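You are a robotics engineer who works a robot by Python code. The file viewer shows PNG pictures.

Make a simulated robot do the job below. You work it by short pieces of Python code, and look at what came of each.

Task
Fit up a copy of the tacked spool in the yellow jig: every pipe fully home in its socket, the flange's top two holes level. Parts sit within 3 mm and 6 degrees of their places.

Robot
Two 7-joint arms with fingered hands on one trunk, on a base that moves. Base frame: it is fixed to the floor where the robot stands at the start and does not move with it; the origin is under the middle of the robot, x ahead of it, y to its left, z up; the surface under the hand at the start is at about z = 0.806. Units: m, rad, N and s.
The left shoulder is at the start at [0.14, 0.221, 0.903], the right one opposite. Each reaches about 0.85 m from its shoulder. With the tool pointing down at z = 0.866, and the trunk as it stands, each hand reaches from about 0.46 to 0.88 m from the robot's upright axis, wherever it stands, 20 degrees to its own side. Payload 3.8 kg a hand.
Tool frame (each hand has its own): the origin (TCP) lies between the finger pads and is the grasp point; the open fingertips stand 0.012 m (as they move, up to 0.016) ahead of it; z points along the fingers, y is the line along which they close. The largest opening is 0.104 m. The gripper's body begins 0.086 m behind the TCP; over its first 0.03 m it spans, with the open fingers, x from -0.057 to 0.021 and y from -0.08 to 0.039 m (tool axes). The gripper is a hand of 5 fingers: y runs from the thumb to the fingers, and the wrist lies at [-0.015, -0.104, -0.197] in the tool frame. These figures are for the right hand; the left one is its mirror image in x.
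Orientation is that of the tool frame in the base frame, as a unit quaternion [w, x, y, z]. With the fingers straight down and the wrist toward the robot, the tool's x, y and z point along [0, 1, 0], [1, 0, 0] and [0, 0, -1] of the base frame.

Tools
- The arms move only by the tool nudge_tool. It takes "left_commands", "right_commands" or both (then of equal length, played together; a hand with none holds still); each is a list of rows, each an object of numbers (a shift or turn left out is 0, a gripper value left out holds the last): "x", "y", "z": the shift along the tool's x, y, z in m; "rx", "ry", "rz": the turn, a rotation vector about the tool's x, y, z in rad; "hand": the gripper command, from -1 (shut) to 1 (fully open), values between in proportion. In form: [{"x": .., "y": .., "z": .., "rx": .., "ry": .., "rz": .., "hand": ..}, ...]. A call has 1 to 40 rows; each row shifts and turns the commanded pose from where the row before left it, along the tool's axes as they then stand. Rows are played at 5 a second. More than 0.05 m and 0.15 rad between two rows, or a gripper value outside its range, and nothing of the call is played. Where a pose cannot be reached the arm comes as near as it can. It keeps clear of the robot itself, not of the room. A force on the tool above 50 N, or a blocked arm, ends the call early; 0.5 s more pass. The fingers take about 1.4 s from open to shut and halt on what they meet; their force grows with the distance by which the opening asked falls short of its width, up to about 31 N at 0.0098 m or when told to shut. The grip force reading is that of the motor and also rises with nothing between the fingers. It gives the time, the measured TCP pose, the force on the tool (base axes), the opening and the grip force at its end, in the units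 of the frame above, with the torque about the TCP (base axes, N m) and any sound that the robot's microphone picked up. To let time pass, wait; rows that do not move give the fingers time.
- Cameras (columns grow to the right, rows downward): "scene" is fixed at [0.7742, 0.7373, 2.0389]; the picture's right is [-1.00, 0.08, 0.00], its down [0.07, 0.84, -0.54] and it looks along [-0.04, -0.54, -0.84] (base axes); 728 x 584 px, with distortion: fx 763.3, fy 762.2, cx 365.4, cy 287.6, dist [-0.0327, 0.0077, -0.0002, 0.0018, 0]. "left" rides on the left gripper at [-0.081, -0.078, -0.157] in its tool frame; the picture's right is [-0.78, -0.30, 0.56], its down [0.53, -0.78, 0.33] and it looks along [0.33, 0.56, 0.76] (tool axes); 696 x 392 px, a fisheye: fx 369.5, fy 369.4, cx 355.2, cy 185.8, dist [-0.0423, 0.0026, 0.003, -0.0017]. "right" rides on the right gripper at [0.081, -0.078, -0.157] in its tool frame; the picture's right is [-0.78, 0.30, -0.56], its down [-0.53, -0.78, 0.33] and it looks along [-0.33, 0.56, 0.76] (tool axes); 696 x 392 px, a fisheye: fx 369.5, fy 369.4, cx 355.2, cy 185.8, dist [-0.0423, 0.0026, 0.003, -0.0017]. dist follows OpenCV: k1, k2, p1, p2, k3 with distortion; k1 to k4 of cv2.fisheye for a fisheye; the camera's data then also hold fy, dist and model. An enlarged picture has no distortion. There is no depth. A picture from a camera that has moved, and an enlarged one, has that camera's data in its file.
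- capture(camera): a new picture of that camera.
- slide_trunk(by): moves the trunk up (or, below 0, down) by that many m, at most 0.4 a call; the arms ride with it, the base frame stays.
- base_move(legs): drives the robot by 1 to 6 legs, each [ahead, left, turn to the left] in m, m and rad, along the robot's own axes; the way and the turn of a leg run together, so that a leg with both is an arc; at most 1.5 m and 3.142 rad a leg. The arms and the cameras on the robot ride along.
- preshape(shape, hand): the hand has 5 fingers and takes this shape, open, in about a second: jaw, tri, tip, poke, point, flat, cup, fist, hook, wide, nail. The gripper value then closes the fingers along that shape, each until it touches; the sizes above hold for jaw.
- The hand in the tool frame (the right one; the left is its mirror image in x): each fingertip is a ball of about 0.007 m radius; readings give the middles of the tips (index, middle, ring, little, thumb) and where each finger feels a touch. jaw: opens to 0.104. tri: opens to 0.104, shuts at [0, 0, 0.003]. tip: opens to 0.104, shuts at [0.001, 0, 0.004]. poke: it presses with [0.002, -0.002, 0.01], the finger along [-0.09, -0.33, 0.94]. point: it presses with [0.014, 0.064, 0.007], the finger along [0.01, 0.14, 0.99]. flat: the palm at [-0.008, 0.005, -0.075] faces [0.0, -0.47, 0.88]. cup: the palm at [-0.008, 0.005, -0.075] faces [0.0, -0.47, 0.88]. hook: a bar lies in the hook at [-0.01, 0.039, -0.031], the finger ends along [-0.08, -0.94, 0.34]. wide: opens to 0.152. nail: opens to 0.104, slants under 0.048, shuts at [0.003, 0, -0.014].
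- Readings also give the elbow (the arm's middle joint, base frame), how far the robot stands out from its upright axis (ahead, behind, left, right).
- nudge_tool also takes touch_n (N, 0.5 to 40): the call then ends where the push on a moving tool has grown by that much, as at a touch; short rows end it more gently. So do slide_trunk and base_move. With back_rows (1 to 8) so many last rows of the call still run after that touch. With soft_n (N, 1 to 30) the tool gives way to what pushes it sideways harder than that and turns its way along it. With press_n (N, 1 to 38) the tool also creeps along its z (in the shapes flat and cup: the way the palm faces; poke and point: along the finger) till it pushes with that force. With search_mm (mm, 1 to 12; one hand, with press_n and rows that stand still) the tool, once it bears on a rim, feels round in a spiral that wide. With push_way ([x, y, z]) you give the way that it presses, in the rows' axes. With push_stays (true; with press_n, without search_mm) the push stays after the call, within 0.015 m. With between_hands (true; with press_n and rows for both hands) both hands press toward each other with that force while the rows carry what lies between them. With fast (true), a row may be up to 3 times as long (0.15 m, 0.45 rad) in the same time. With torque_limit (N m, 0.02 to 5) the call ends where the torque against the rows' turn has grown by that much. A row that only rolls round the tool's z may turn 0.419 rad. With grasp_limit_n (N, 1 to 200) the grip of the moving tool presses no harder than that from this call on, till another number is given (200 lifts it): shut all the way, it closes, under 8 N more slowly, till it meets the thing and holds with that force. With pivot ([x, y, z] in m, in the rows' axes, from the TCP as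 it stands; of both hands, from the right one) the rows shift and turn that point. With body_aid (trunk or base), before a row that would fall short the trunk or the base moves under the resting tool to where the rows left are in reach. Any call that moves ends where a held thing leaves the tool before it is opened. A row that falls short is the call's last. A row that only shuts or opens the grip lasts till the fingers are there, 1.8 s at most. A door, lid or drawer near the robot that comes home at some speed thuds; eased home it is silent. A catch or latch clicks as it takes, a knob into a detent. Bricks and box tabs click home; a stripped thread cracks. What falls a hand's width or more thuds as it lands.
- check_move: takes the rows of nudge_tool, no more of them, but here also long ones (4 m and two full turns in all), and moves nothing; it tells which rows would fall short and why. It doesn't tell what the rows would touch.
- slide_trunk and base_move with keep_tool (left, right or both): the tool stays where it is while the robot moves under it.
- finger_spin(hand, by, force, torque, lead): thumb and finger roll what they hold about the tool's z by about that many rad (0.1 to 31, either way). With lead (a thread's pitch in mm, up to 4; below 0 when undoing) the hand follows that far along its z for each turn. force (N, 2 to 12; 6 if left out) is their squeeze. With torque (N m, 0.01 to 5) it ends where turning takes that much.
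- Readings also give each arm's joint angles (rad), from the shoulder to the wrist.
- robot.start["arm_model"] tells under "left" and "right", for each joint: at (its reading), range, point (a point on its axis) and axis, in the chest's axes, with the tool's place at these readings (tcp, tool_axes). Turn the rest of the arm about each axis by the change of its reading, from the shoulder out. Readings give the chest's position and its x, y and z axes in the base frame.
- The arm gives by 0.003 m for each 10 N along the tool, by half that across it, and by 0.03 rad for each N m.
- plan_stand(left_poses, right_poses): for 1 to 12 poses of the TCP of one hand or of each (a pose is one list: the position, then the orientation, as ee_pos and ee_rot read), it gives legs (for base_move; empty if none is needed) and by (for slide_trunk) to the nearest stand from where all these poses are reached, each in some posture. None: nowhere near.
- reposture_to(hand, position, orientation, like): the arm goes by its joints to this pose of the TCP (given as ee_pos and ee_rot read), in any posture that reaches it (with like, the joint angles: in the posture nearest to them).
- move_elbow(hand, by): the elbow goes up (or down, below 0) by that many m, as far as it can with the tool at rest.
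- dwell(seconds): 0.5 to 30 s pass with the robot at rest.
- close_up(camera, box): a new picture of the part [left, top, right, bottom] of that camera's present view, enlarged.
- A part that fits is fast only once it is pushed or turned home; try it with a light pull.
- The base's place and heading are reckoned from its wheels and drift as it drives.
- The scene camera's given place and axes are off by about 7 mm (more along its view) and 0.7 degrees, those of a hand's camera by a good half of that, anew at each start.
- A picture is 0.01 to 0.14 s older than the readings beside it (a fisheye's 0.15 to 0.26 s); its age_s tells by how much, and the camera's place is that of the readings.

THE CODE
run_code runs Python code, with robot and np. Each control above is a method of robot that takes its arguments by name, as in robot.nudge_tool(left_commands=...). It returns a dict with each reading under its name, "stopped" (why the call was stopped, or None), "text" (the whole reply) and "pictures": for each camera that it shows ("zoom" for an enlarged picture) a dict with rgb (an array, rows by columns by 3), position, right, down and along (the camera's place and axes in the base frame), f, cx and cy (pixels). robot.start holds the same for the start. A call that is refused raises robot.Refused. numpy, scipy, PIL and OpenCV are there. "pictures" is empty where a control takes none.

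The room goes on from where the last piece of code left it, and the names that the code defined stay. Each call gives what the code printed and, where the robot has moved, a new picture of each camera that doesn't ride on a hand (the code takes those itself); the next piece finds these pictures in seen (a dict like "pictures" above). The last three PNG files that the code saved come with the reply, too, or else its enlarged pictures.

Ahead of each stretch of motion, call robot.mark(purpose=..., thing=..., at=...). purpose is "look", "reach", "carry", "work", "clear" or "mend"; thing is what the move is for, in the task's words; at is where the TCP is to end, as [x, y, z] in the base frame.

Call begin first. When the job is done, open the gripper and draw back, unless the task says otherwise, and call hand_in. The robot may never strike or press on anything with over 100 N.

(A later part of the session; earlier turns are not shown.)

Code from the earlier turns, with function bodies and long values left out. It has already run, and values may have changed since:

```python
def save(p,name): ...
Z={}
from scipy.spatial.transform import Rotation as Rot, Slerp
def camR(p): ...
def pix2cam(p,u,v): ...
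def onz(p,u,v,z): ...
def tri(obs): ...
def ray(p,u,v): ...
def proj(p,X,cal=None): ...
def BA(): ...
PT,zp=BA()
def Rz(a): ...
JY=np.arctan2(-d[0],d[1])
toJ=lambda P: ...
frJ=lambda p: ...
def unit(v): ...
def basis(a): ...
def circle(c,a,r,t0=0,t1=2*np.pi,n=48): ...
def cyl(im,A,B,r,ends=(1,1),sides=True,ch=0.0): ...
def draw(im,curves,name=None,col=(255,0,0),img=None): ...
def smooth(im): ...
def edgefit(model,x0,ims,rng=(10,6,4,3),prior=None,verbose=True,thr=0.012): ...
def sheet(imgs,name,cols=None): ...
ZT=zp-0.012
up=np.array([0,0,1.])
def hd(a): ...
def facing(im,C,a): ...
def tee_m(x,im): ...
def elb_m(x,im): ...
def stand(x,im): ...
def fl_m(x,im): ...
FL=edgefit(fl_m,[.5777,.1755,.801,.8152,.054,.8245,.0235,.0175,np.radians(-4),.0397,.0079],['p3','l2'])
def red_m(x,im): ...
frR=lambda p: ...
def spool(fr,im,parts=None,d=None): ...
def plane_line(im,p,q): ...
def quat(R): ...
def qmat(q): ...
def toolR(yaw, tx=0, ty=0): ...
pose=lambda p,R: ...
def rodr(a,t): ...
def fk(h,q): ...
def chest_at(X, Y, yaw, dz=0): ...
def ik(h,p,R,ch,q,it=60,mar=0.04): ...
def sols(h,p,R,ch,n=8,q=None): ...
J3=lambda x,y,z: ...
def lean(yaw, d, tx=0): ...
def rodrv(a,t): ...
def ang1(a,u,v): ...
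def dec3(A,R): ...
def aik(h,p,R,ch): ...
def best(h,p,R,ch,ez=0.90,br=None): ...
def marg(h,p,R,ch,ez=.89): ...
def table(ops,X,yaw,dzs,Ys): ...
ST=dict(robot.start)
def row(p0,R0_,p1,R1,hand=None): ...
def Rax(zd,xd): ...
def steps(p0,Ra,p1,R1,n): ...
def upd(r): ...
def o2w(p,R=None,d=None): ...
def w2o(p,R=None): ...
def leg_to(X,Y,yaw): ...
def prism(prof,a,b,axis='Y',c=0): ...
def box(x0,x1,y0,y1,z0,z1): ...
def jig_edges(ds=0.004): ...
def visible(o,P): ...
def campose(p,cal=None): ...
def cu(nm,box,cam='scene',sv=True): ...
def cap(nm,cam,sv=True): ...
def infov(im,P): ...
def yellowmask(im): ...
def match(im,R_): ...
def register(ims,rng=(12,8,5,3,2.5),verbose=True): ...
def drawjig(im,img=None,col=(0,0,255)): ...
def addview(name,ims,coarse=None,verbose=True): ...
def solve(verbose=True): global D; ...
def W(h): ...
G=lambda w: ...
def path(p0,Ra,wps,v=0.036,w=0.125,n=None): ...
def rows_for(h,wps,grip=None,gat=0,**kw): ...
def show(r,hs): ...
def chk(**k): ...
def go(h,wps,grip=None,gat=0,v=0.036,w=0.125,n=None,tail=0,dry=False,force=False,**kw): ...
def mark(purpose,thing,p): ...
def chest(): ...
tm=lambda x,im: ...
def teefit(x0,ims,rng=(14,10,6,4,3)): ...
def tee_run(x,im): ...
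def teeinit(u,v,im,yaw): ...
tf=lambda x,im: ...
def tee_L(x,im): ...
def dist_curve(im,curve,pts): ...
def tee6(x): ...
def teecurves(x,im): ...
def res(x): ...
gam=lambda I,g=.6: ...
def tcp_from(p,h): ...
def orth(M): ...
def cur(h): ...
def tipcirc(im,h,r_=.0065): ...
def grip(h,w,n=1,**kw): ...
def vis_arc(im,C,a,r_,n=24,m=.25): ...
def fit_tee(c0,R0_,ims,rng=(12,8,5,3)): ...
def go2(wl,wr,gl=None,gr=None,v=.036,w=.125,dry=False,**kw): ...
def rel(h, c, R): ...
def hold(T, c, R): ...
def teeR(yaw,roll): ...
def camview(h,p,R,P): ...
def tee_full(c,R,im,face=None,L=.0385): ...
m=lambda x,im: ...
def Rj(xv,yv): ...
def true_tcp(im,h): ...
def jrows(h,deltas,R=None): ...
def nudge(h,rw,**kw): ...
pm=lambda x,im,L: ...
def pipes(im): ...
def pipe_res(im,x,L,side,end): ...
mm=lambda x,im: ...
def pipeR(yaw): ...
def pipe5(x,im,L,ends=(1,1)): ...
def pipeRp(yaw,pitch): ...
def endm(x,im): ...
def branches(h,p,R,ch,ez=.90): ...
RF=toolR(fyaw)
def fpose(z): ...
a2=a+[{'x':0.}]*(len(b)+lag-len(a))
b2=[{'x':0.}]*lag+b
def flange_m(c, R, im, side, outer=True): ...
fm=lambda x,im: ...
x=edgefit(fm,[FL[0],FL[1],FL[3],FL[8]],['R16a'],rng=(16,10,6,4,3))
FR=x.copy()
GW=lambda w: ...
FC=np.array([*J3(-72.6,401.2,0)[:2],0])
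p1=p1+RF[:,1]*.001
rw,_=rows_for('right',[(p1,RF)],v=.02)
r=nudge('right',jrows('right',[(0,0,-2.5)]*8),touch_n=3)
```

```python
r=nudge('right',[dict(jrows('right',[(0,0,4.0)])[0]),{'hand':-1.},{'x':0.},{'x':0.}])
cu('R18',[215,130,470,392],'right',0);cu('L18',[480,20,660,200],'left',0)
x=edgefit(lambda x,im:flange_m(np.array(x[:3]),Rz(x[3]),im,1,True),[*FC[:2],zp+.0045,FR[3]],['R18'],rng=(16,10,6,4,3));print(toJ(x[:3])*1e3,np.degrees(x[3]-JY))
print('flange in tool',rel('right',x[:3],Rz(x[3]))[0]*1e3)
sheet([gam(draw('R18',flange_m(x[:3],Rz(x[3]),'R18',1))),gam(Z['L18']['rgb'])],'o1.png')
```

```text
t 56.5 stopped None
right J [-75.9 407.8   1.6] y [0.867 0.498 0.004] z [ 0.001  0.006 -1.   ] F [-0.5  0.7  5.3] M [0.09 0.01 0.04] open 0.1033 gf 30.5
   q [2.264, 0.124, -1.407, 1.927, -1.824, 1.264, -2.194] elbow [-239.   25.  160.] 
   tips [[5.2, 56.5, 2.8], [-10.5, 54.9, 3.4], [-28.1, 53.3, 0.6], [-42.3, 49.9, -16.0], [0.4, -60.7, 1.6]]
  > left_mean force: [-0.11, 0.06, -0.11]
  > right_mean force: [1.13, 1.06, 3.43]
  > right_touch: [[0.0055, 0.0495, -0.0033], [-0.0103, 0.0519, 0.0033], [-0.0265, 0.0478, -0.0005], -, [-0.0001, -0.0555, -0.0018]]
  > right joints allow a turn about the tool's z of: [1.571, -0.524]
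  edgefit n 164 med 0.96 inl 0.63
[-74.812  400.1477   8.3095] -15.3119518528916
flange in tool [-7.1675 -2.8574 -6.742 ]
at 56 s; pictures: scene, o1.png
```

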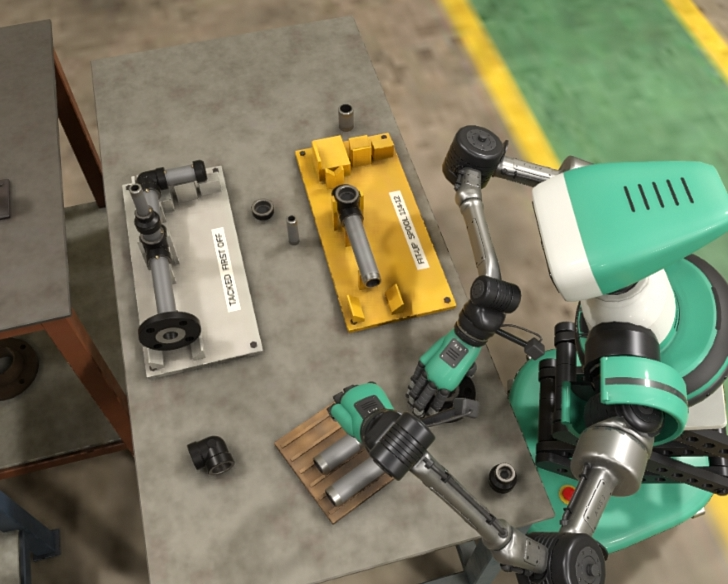

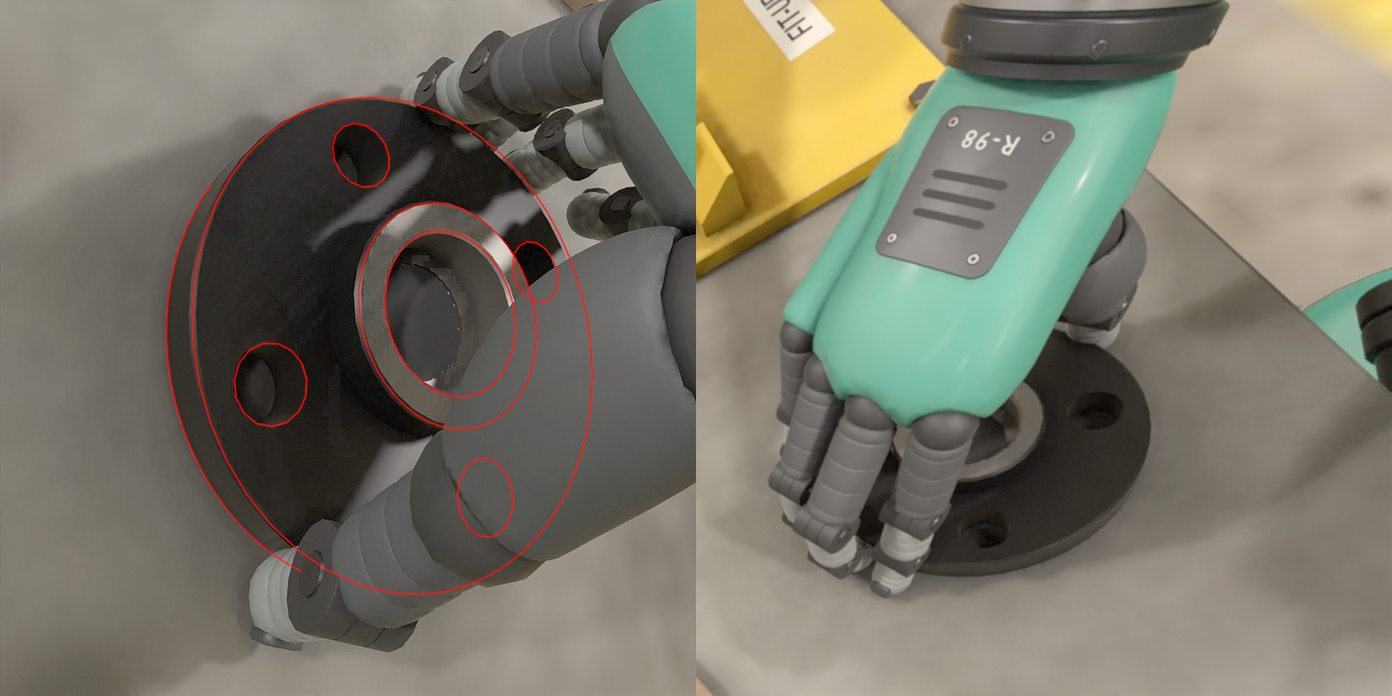

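```python
mark('carry','flange',J3(0,330,160))
r=nudge('right',jrows('right',[(0,0,2),(0,0,4),(0,0,6),(0,0,6),(0,0,0),(0,0,0)]))
cu('R19',[215,130,470,392],'right',0);cu('L19',[480,20,660,200],'left',0)
TF=rel('right',J3(-74,400.5,7+16),Rz(x[3]))
def fit_fl(c0,R0_,ims,sides,rng=(12,8,5,3),outer=True):
    sd=dict(zip(ims,sides));m=lambda x,im:flange_m(c0+x[:3],Rot.from_rotvec(x[3:]).as_matrix()@R0_,im,sd[im],outer)
    x=edgefit(m,np.zeros(6)+1e-5,ims,rng=rng,prior=lambda x:np.r_[x[:3]/.004,x[3:]/.1])
    return c0+x[:3],Rot.from_rotvec(x[3:]).as_matrix()@R0_,[gam(draw(im,m(x,im))) for im in ims]
c,Rf,I=fit_fl(J3(-74,400.5,23),Rz(x[3]),['R19'],[1]);TF=rel('right',c,Rf);print(toJ(c)*1e3,TF)
sheet(I+[gam(Z['L19']['rgb'])],'o1.png')
```

```text
t 58.6 stopped stopped in row 6 (right hand): the held thing left the tool; the commanded pose is now the measured one
right J [-73.4 408.2  17.4] y [0.868 0.497 0.001] z [-0.     0.003 -1.   ] F [ 0.4 -0.2  0.1] M [-0.03  0.02  0.02] open 0.0041 gf 0.0
   q [2.286, 0.119, -1.375, 1.908, -1.784, 1.29, -2.211] elbow [-239.   28.  165.] 
   tips [[5.6, 7.9, 4.8], [-11.2, 12.1, 4.3], [-27.9, 30.4, 0.1], [-43.0, 8.0, -11.8], [0.0, -8.5, 3.1]]
  > left_mean force: [0.36, -0.23, -0.21]
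  > right_mean force: [-1.25, 0.47, 1.42]
  > right joints allow a turn about the tool's z of: [1.396, -0.524]
  > stopped in row 6 (right hand): the held thing left the tool; the commanded pose is now the measured one
  edgefit n 93 med 1.26 inl 0.57
[-72.9283 398.1371  20.8605] (array([-0.009 , -0.0046, -0.0035]), array([[-0.7231,  0.6907,  0.0045],
       [ 0.6891,  0.7209,  0.0744],
       [ 0.0482,  0.0569, -0.9972]]))
at 59 s; pictures: scene, o1.png
```

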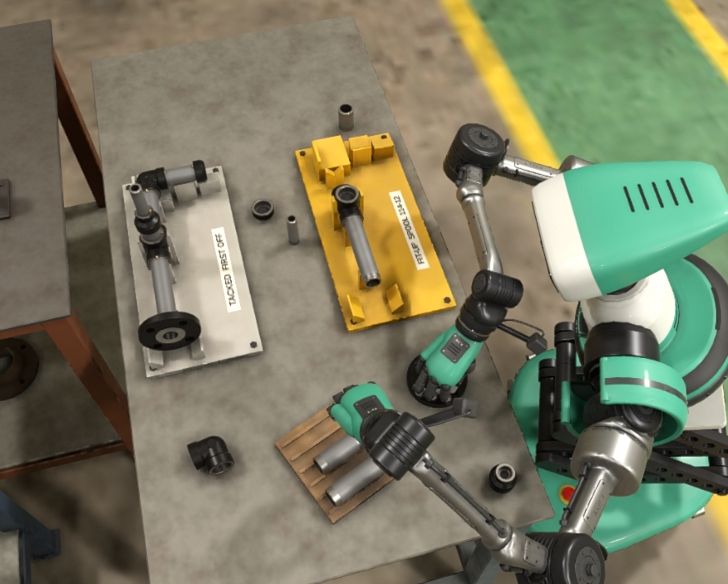

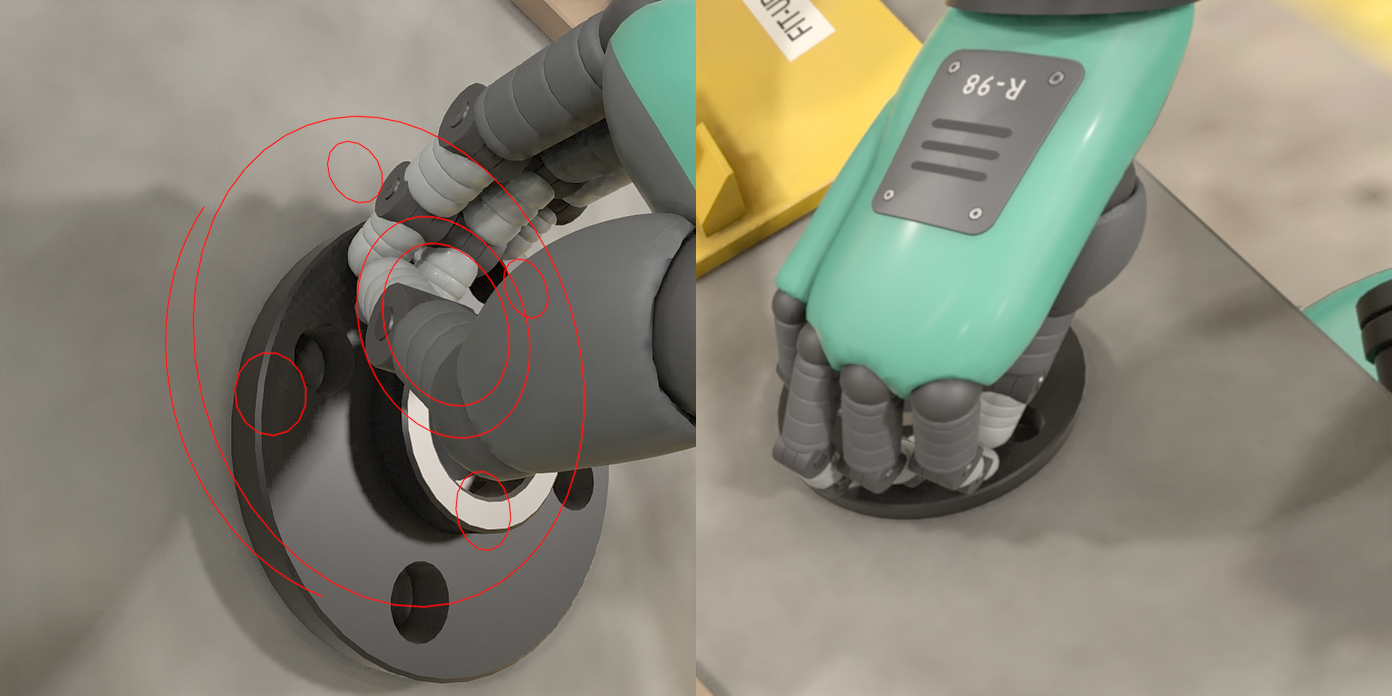

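```python
cap('R20','right',0);cu('R20a',[290,200,480,392],'right',0)
H=[onz('R19',u,v,zp+.0045) for u,v in[(323,363),(419,601)]];print([toJ(h)*1e3 for h in H],np.linalg.norm(H[0]-H[1]))
d=H[1]-H[0];a0=np.arctan2(d[1],d[0]);cen=(H[0]+H[1])/2+hd(a0+np.pi/2)*.02807
print(toJ(cen)*1e3,np.degrees(a0-JY))
c,Rf,I=fit_fl(cen,Rz(a0+np.pi/4),['R19','L19'],[1,1]);print(toJ(c)*1e3,np.degrees(np.arctan2(Rf[1,0],Rf[0,0])-JY)%90,Rf[:,2])
sheet(I,'o1.png');save(Z['R20'],'o2.png')
```

```text
[array([-87.9539, 402.9718,   4.5   ]), array([-99.0823, 348.4385,   4.5   ])] 0.05565721619174701
[-66.0149 370.0927   4.5   ] -101.53379528836436
  edgefit n 325 med 1.01 inl 0.63
[-66.2813 370.2443   6.1966] 33.17304324022809 [ 0.0007 -0.0228  0.9997]
at 59 s; pictures: o1.png, o2.png
```

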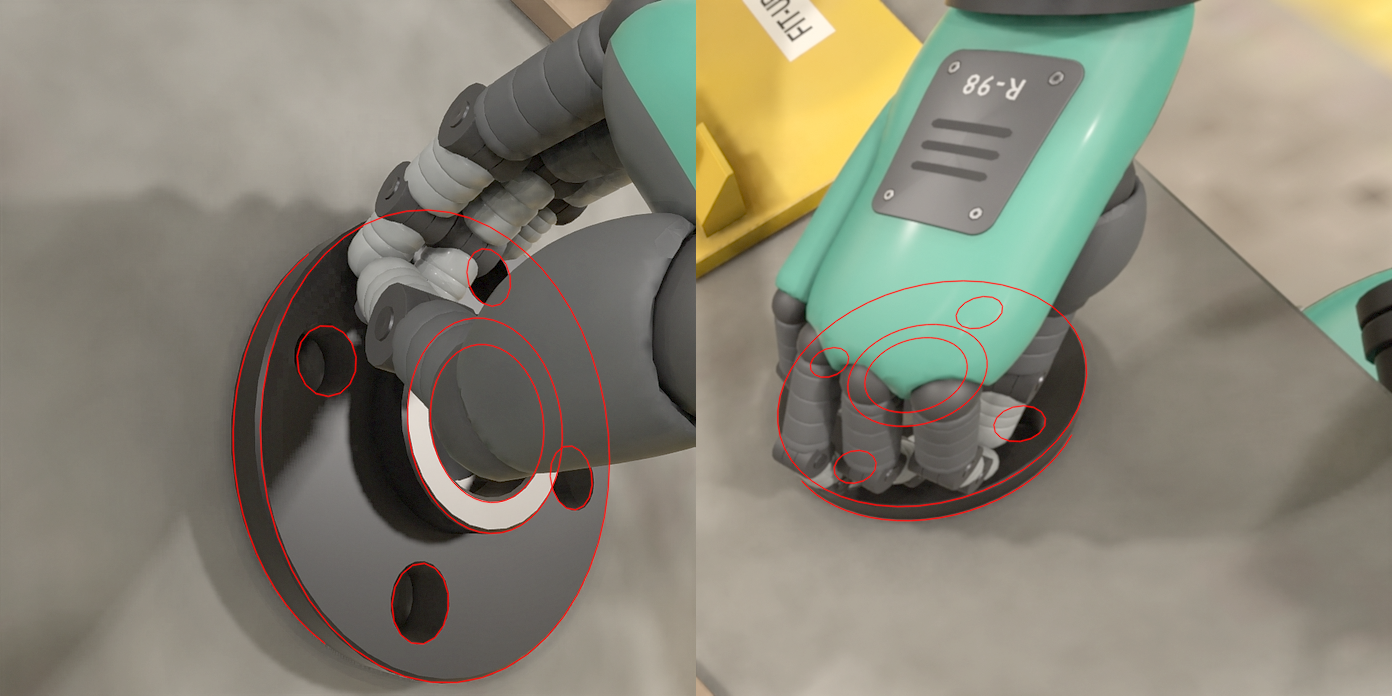

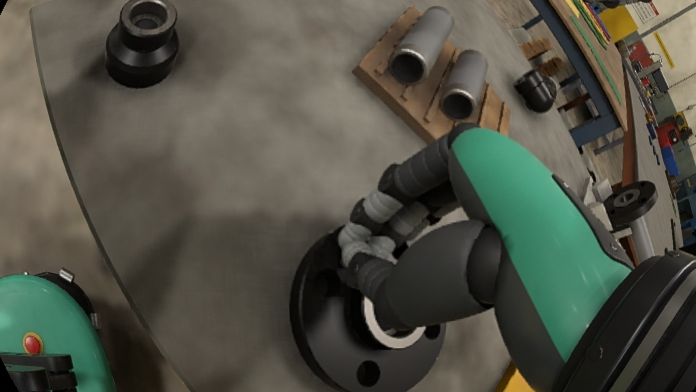

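```python
FC=np.array([*c[:2],0]);fyaw=-11.8;RF=toolR(fyaw)
def hpose(z):
    p=FC+RF[:,0]*.004+RF[:,1]*.002;p[2]=zp+z/1000;return p,RF
p0,Ra=W('right')
rw,_=rows_for('right',[(p0+up*.028,Ra),hpose(50),hpose(24)],v=.018,w=.11);rw[2]['hand']=GW(.062)
print(len(rw),chk(right_commands=rw),branches('right',*hpose(15),chest()))
mark('mend','flange',hpose(15)[0])
if chk(right_commands=rw).startswith('every'):
    r=nudge('right',rw+[{'x':0.}])
    cu('R21',[235,150,470,385],'right',0);cu('L21',[470,10,650,190],'left',0)
    c,Rf,I=fit_fl(c,Rf,['R21','L21'],[1,1]);print(toJ(c)*1e3,np.degrees(np.arctan2(Rf[1,0],Rf[0,0])-JY)%90,rel('right',c,Rf)[0]*1e3);sheet(I,'o1.png')
```

```text
13 every row is in reach d=0.42 | cur 0.42 [ 2.5  0.  -1.5  1.9 -1.8  1.6 -1.5] ez 217 | flip 0.42 [ 2.5  0.  -1.5  1.9  1.4 -1.6  1.6] ez 217
t 61.7 stopped None
right J [-64.5 374.   23.2] y [ 0.98  -0.201  0.003] z [ 0.003  0.001 -1.   ] F [-0.   0.5  0. ] M [ 0.01 -0.    0.  ] open 0.0627 gf 0.1
   q [2.443, 0.028, -1.447, 1.861, -1.806, 1.621, -1.518] elbow [-239.   58.  205.] 
   tips [[6.1, 38.5, 3.6], [-11.2, 37.9, 4.3], [-28.2, 37.9, 0.6], [-42.4, 41.0, -11.9], [0.5, -39.2, 2.1]]
  > right joints allow a turn about the tool's z of: [0.873, -1.222]
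  edgefit n 441 med 1.35 inl 0.54
[-67.1677 370.7374   5.1365] 33.26982386849726 [-3.7965 -2.0008 18.0978]
at 62 s; pictures: scene, o1.png
```

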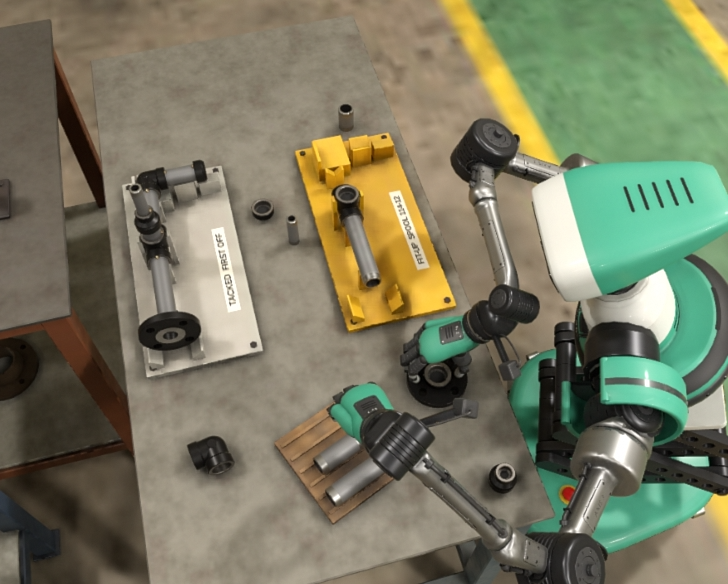

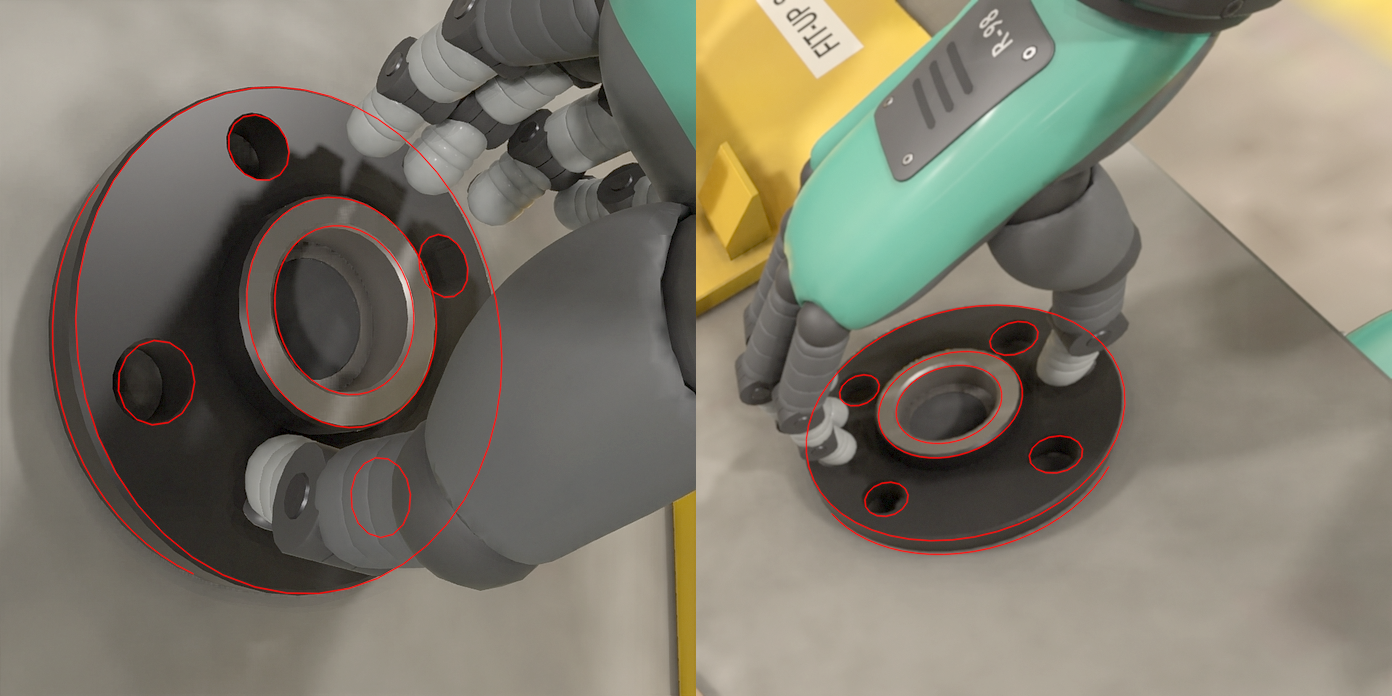

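```python
r=nudge('right',jrows('right',[(0,0,-2.5)]*6),touch_n=2.5)
r=nudge('right',[{'hand':-1.},{'x':0.},{'x':0.}],press_n=3)
cu('R22',[235,150,470,385],'right',0);cu('L22',[470,10,650,190],'left',0)
c,Rf,I=fit_fl(c,Rf,['R22','L22'],[1,1]);TF=rel('right',c,Rf);print(toJ(c)*1e3,np.degrees(np.arctan2(Rf[1,0],Rf[0,0])-JY)%90,TF[0]*1e3);sheet(I,'o1.png')
```

```text
t 63.2 stopped stopped in row 5 (right hand): the force on the tool changed by as much as was asked; the commanded pose now lies on the row's line, as far along as the tool got
right J [-65.9 373.9  17.9] y [ 0.979 -0.203  0.002] z [ 0.002  0.002 -1.   ] F [ 0.4 -0.3 -0.5] M [ 0.01  0.02 -0.02] open 0.0627 gf 0.0
   q [2.436, 0.026, -1.457, 1.869, -1.817, 1.614, -1.508] elbow [-239.   56.  205.] 
   tips [[6.1, 38.5, 3.6], [-11.2, 37.9, 4.3], [-28.2, 37.9, 0.6], [-42.4, 41.0, -11.9], [0.5, -39.2, 2.1]]
  > right joints allow a turn about the tool's z of: [0.873, -1.222]
  > stopped in row 5 (right hand): the force on the tool changed by as much as was asked; the commanded pose now lies on the row's line, as far along as the tool got
t 65.0 stopped None
right J [-66.3 374.5  16.9] y [ 0.98  -0.2    0.001] z [ 0.002  0.002 -1.   ] F [-2.6  1.2  3.9] M [-0.01  0.02  0.02] open 0.0343 gf 30.8
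   q [2.435, 0.026, -1.459, 1.873, -1.817, 1.614, -1.504] elbow [-239.   56.  205.] 
   tips [[6.2, 24.7, 3.7], [-11.4, 26.9, 4.0], [-27.0, 19.8, 0.7], [-43.3, 21.0, -11.8], [-0.1, -29.6, 2.3]]
  > left_mean force: [-0.4, 0.42, 0.36]
  > right_mean force: [-2.84, 0.11, 3.65]
  > right_touch: [[0.005, 0.0219, 0.0043], [-0.0099, 0.0233, 0.0039], -, -, [0.0001, -0.0256, 0.0027]]
  > right joints allow a turn about the tool's z of: [0.873, -1.222]
  edgefit n 428 med 1.01 inl 0.64
[-67.1216 370.2283   4.4136] 32.70200693388379 [-4.3425  0.0719 12.4891]
at 65 s; pictures: scene, o1.png
```

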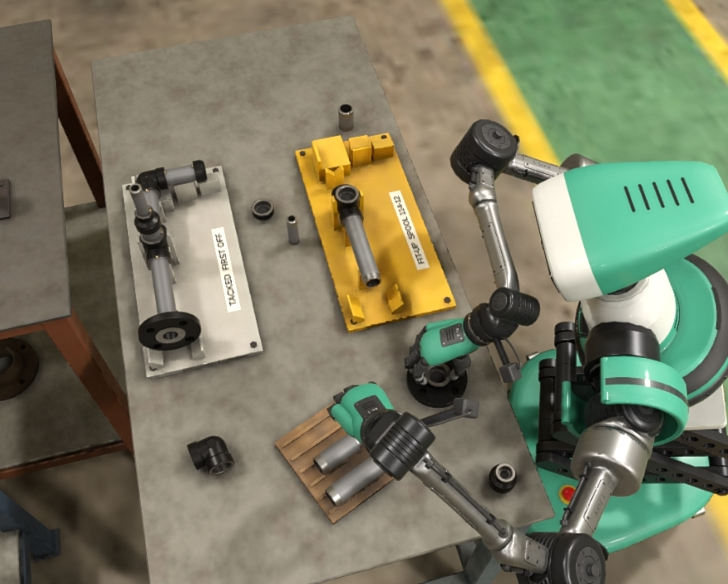

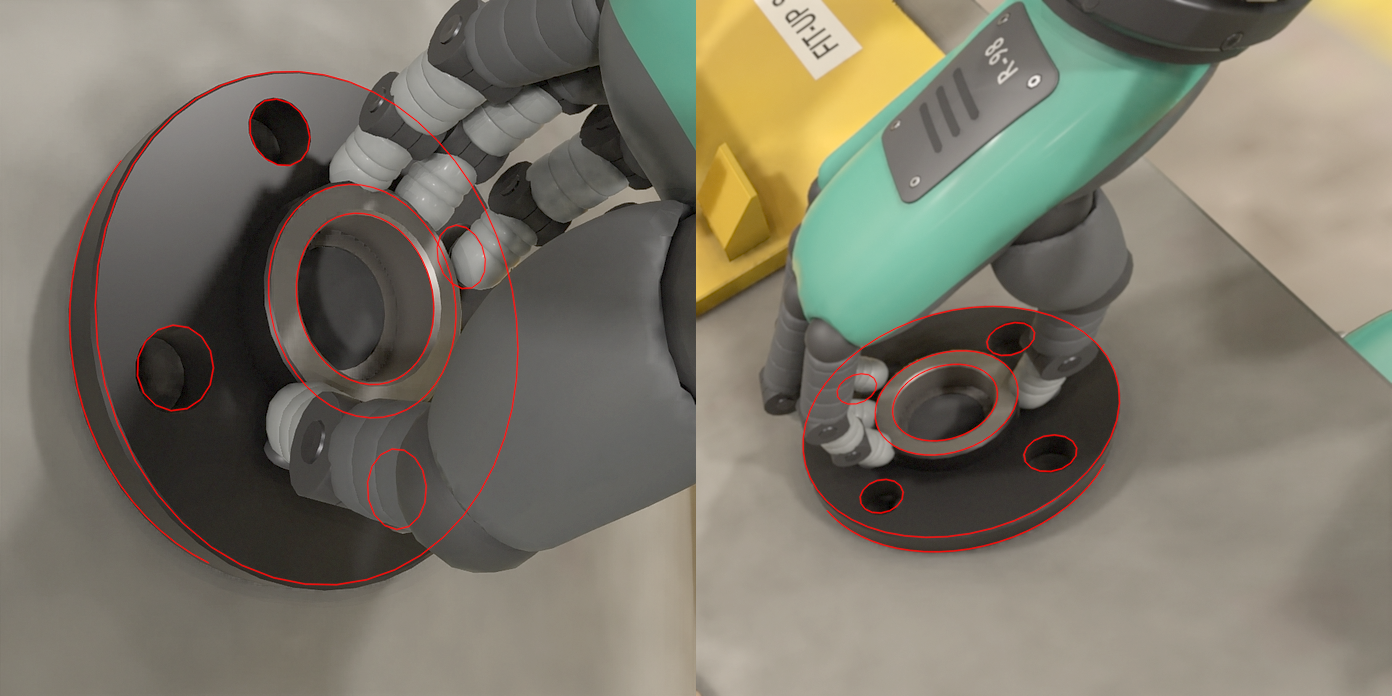

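```python
p0,Ra=W('right');R1=Ra@Rot.from_euler('x',-np.radians(2.5)).as_matrix();pv=np.array([0,.026,.012]);p1=p0+Ra@pv-R1@pv+Ra[:,1]*.001
print('thumb drop',((p1+R1@[0,-.03,.01])-(p0+Ra@[0,-.03,.01]))[2])
r=nudge('right',[{'hand':GW(.050)},row(p0,Ra,p1,R1),{'x':0.},{'x':0.},{'x':0.}],press_n=5)
r=nudge('right',[{'hand':-1.},{'x':0.},{'x':0.}],press_n=4)
cu('R23',[235,150,470,385],'right',0);cu('L23',[470,10,650,190],'left',0)
c,Rf,I=fit_fl(c,Rf,['R23','L23'],[1,1]);TF=rel('right',c,Rf);print(toJ(c)*1e3,np.degrees(np.arctan2(Rf[1,0],Rf[0,0])-JY)%90,TF[0]*1e3);sheet(I,'o1.png')
p,R=W('right');print([round((Rf.T@(p+R@np.array(t)-c))[2]*1e3,1) for t in ST['right_fingertips']])
```

```text
thumb drop -0.002443286147221002
t 67.3 stopped None
right J [-64.  372.9  17.9] y [ 0.979 -0.202  0.039] z [ 0.038 -0.006 -0.999] F [ 1.5 -0.7  5.8] M [ 0.08  0.18 -0.03] open 0.0507 gf 0.1
   q [2.447, 0.028, -1.466, 1.89, -1.847, 1.613, -1.485] elbow [-244.   57.  208.] 
   tips [[6.0, 31.5, 4.3], [-11.6, 32.8, 4.2], [-28.0, 32.1, 1.2], [-43.2, 34.0, -11.9], [0.1, -32.7, 2.8]]
  > left_mean force: [0.05, -0.08, 0.25]
  > right_mean force: [-0.95, -0.31, 5.72]
  > right_touch: [-, -, -, -, [0.0043, -0.0361, 0.0116]]
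  > right joints allow a turn about the tool's z of: [0.873, -1.222]
t 68.6 stopped None
right J [-65.  375.   17.7] y [ 0.979 -0.199  0.038] z [ 0.037 -0.005 -0.999] F [-3.7  0.3  3.5] M [0.09 0.15 0.06] open 0.0427 gf 31.0
   q [2.447, 0.028, -1.466, 1.894, -1.845, 1.613, -1.485] elbow [-244.   57.  208.] 
   tips [[6.2, 29.3, 3.4], [-11.2, 29.5, 3.5], [-28.1, 24.6, -0.3], [-43.5, 27.7, -12.0], [0.8, -27.0, 3.5]]
  > left_mean force: [0.24, -0.37, -0.21]
  > right_mean force: [-0.39, -0.04, 3.34]
  > right_touch: [[0.0039, 0.0248, 0.0045], [-0.0108, 0.0239, 0.0029], -, -, [0.0007, -0.0242, 0.0042]]
  > right joints allow a turn about the tool's z of: [0.873, -1.222]
  edgefit n 441 med 1.3 inl 0.58
[-64.0867 370.3998   4.6632] 30.921537943764392 [-4.3702  1.3032 13.1172]
[np.float64(10.7), np.float64(11.1), np.float64(15.3), np.float64(27.6), np.float64(8.1)]
at 69 s; pictures: scene, o1.png
```

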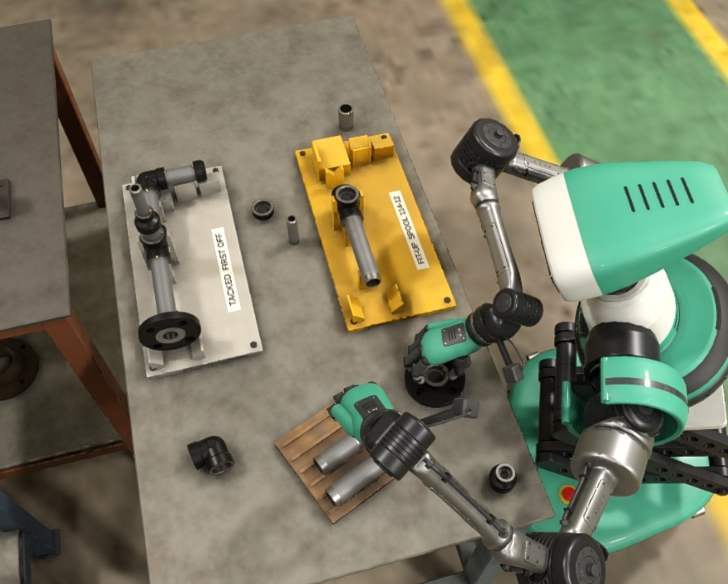

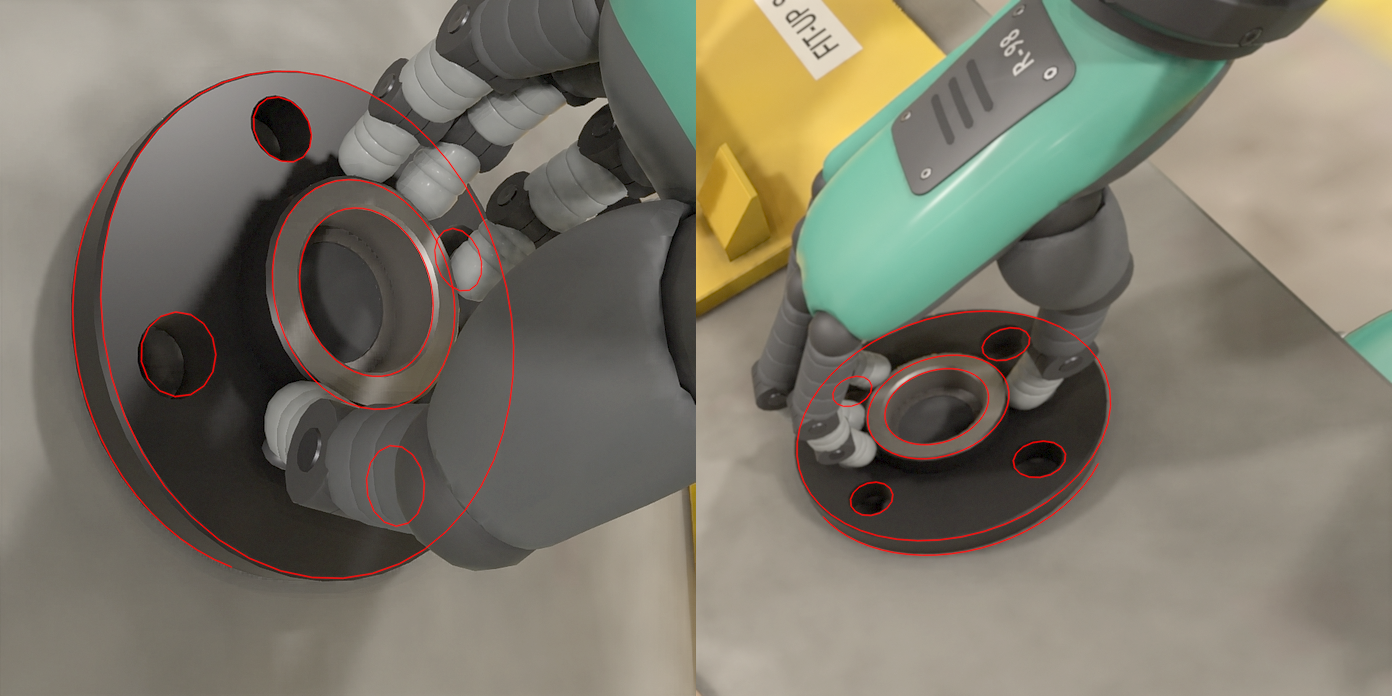

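```python
p0,Ra=W('right');R1=Ra@Rot.from_euler('x',np.radians(1.5)).as_matrix();pv=np.array([0,-.034,.0115]);p1=p0+Ra@pv-R1@pv
r=nudge('right',[{'hand':GW(.052)},row(p0,Ra,p1,R1),{'x':0.},{'x':0.}],press_n=6)
r=nudge('right',[{'hand':-1.},{'x':0.}],press_n=6)
cu('R24',[235,150,470,385],'right',0);cu('L24',[470,10,650,190],'left',0)
c,Rf,I=fit_fl(c,Rf,['R24','L24'],[1,1]);TF=rel('right',c,Rf);print(toJ(c)*1e3,np.degrees(np.arctan2(Rf[1,0],Rf[0,0])-JY)%90,TF[0]*1e3);sheet(I,'o1.png')
p,R=W('right');print([round((p+R@np.array(t)-c)[2]*1e3,1) for t in ST['right_fingertips']])
```

```text
t 70.4 stopped None
right J [-63.6 372.9  17.5] y [ 0.979 -0.204  0.021] z [ 0.022  0.    -1.   ] F [1.5 0.2 6. ] M [ 0.07  0.17 -0.01] open 0.0505 gf 0.1
   q [2.44, 0.028, -1.463, 1.878, -1.833, 1.611, -1.496] elbow [-236.   56.  203.] 
   tips [[6.1, 33.2, 4.3], [-11.1, 32.8, 4.2], [-28.3, 28.2, -0.5], [-42.8, 31.8, -11.1], [-0.3, -32.0, 2.6]]
  > left_mean force: [0.23, 0.4, 0.27]
  > right_mean force: [1.51, 0.26, 4.26]
  > right_touch: [-, -, -, -, [0.0042, -0.0359, 0.0121]]
  > right joints allow a turn about the tool's z of: [0.873, -1.222]
t 71.5 stopped None
right J [-65.6 374.3  17. ] y [ 0.979 -0.202  0.018] z [ 0.019  0.002 -1.   ] F [-0.8 -1.3  6.8] M [ 0.07  0.22 -0.01] open 0.0425 gf 5.1
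   q [2.44, 0.028, -1.461, 1.878, -1.829, 1.613, -1.497] elbow [-236.   56.  203.] 
   tips [[5.5, 29.8, 4.7], [-10.5, 31.7, 5.0], [-28.4, 19.1, 0.6], [-43.4, 21.2, -11.8], [0.7, -29.4, 3.3]]
  > left_mean force: [-0.09, 0.04, 0.18]
  > right_mean force: [-0.09, -0.06, 6.31]
  > right_touch: [[0.0029, 0.0245, 0.0041], [-0.0099, 0.0247, 0.0041], [-0.0231, 0.016, 0.0006], -, [0.0027, -0.0315, 0.0117]]
  > right joints allow a turn about the tool's z of: [0.873, -1.222]
  edgefit n 422 med 1.05 inl 0.66
[-62.8854 367.9294   2.7865] 30.243179816521632 [-5.7227  3.712  14.2729]
[np.float64(10.1), np.float64(9.7), np.float64(13.8), np.float64(26.2), np.float64(10.4)]
at 72 s; pictures: scene, o1.png
```

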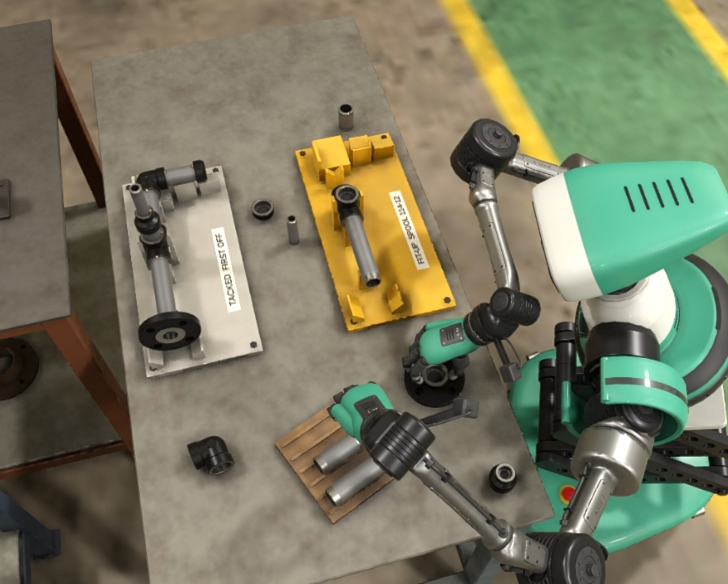

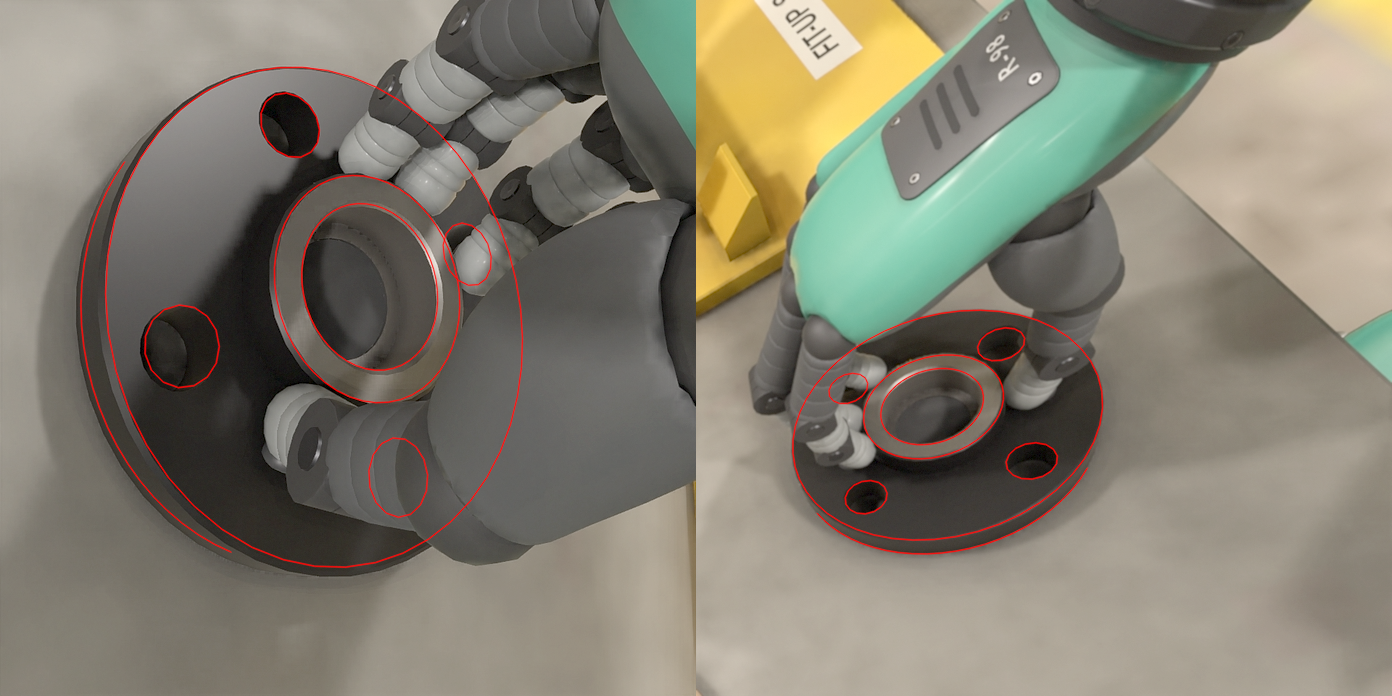

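```python
r=nudge('right',[dict(jrows('right',[(0,0,1.3)])[0],hand=-1.),{'x':0.},{'x':0.},{'x':0.}])
```

```text
t 72.5 stopped None
right J [-65.5 375.1  16.9] y [ 0.98  -0.2    0.018] z [ 0.019  0.003 -1.   ] F [-1.7  1.6  1.9] M [-0.02  0.    0.03] open 0.037 gf 31.1
   q [2.438, 0.028, -1.461, 1.881, -1.829, 1.611, -1.496] elbow [-236.   56.  203.] 
   tips [[5.4, 29.3, 4.1], [-10.5, 30.8, 3.7], [-27.4, 24.3, -0.2], [-41.9, 26.6, -12.6], [0.2, -24.3, 3.1]]
  > left_mean force: [0.13, 0.34, 0.01]
  > right_mean force: [-2.72, 1.05, 1.61]
  > right_touch: [[0.0049, 0.0254, 0.0041], [-0.011, 0.0274, 0.0037], -, -, [0.0007, -0.0192, 0.0031]]
  > right joints allow a turn about the tool's z of: [0.873, -1.222]
at 73 s; pictures: scene
```

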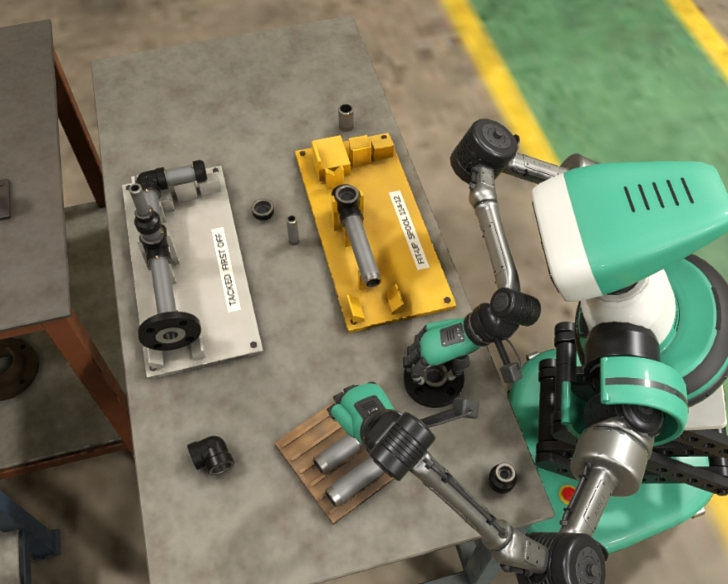

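```python
p,R=W('right');c0=p+R@np.array([-.0047,.0037,.0127]);Rfl=Rz(JY+np.radians(-14.8));TF=rel('right',c0,Rfl)
piv=c0+Rfl@np.array([0,-.0535,-.0127])
def fl_tilt(th,lift=0):
    R_=Rfl@Rot.from_euler('x',np.radians(th)).as_matrix();return piv+up*lift+R_@np.array([0,.0535,.0127]),R_
wr=[hold(TF,*fl_tilt(th,.0005)) for th in(10,20,30,40,50,57)]
cF,RFt=fl_tilt(57)
def leftpinch(cF,RFt,rad,back=0):
    z=-RFt[:,1];y=RFt[:,2];R_=np.c_[np.cross(y,z),y,z]
    return cF-y*.00635+RFt[:,1]*(rad+back)-R_@np.array([.002,-.002,.0035]),R_
print(toJ(cF)*1e3,branches('right',*wr[-1],chest()),'\n',branches('left',*leftpinch(cF,RFt,.038),chest()))
mark('carry','flange',wr[-1][0])
r=go('right',wr,w=.075,tail=2)
cap('L25','left');cap('R25','right')
```

```text
[-71.4775 335.9546  43.3067] d=0.28 | cur 0.57 [ 2.   0.7 -1.3  2.4 -2.3  0.9 -1.1] ez 78 | flip 1.00 [ 1.8  0.7 -1.1  2.4  0.8 -1.   1.9] ez 32 
 d=0.33 | cur 0.19 [ 2.4  1.6 -1.6  2.2  2.7 -1.  -1. ] ez 97 | flip 0.89 [ 1.2  1.7 -0.4  2.2 -0.4  0.9  2.1] ez 119
t 76.7 stopped None
right J [-75.6 327.2  52.8] y [ 0.969 -0.242  0.059] z [ 0.234  0.806 -0.543] F [ 0.3  0.4 -8.7] M [-0.11  0.09 -0.01] open 0.0352 gf 31.3
   q [1.923, 0.742, -1.262, 2.417, -2.285, 0.913, -1.107] elbow [-355. -104.   69.] 
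   tips [[5.1, 29.5, 4.5], [-10.5, 30.8, 3.7], [-27.8, 23.2, -0.1], [-41.9, 26.6, -12.6], [-1.7, -23.7, 3.1]]
  > left_mean force: [-0.26, 0.19, 0.04]
  > right_mean force: [0.04, -0.16, -8.91]
  > right_touch: [[0.0041, 0.0253, 0.0039], [-0.0098, 0.0267, 0.004], [-0.0248, 0.0192, -0.0002], -, [-0.0013, -0.0199, 0.0022]]
  > right joints allow a turn about the tool's z of: [6.283, -2.967]
   err [ 2.  -1.8 -1.6] rot [-0.39  0.01 -0.15]
at 77 s; pictures: scene, L25.png, R25.png
```

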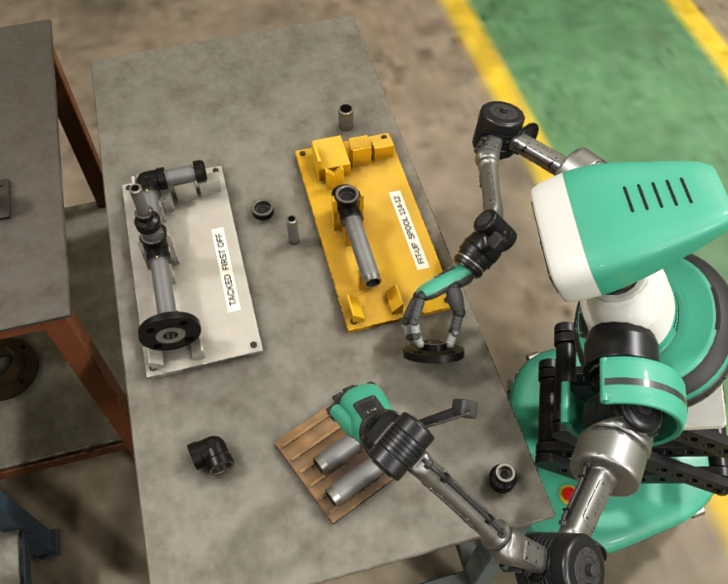

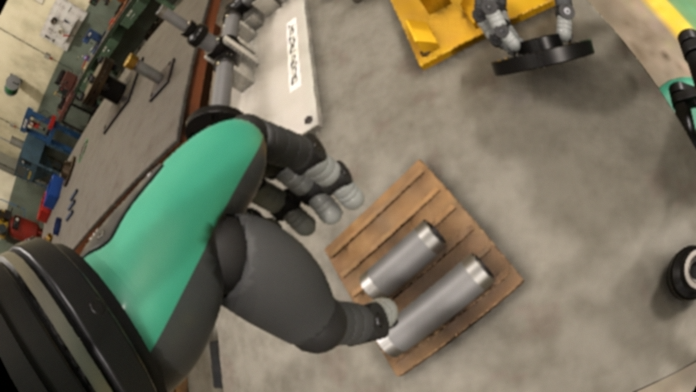

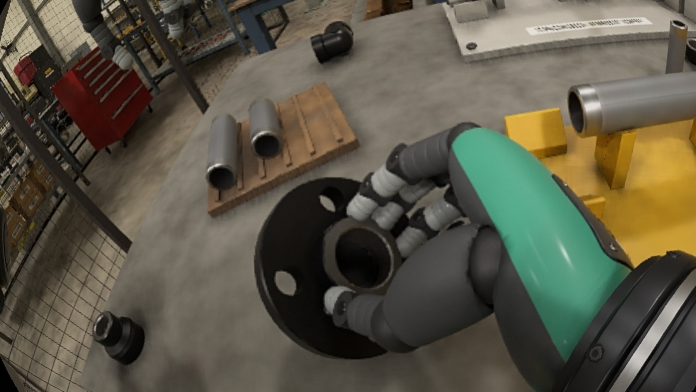

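```python
cu('R25a',[245,165,445,365],'right',0);cu('L25a',[470,0,620,110],'left',0);cu('S25',[385,290,485,380],'scene',0)
p,R=W('right');c1,R1=p+R@TF[0],R@TF[1];R45=Rz(np.pi/4)
def rim_m(c,R,im): 
    n=R[:,2];return cyl(im,c-n*.0127,c,.054,ends=(0,0))+[vis_arc(im,c,n,.054),vis_arc(im,c-n*.0127,n,.054)]
m=lambda x,im:(flange_m(c1+x[:3],Rot.from_rotvec(x[3:]).as_matrix()@R1@R45,im,1) if im=='R25a' else rim_m(c1+x[:3],Rot.from_rotvec(x[3:]).as_matrix()@R1,im))
x=edgefit(m,np.zeros(6)+1e-5,['R25a','L25a','S25'],rng=(12,8,5,3),prior=lambda x:np.r_[x[:3]/.004,x[3:]/.1]);print(x[:3]@Rz(JY)*1e3,np.degrees(x[3:]@R1))
cF,RFt=c1+x[:3],Rot.from_rotvec(x[3:]).as_matrix()@R1;print(toJ(cF)*1e3)
sheet([gam(draw(i,m(x,i))) for i in('R25a','L25a')],'o1.png');sheet([gam(draw('S25',m(x,'S25')))],'o2.png')
wl=[leftpinch(cF,RFt,.038,.10),leftpinch(cF,RFt,.038,.04),leftpinch(cF,RFt,.038)]
go('left',wl,grip=.036,dry=True)
```

```text
edgefit n 327 med 0.93 inl 0.66
[-0.3851 -1.6946 -2.9214] [-4.7041  1.1986 -2.0902]
[-69.8167 332.3458  39.2109]
CHECK 13 every row is in reach
at 77 s; pictures: scene, o1.png, o2.png
```

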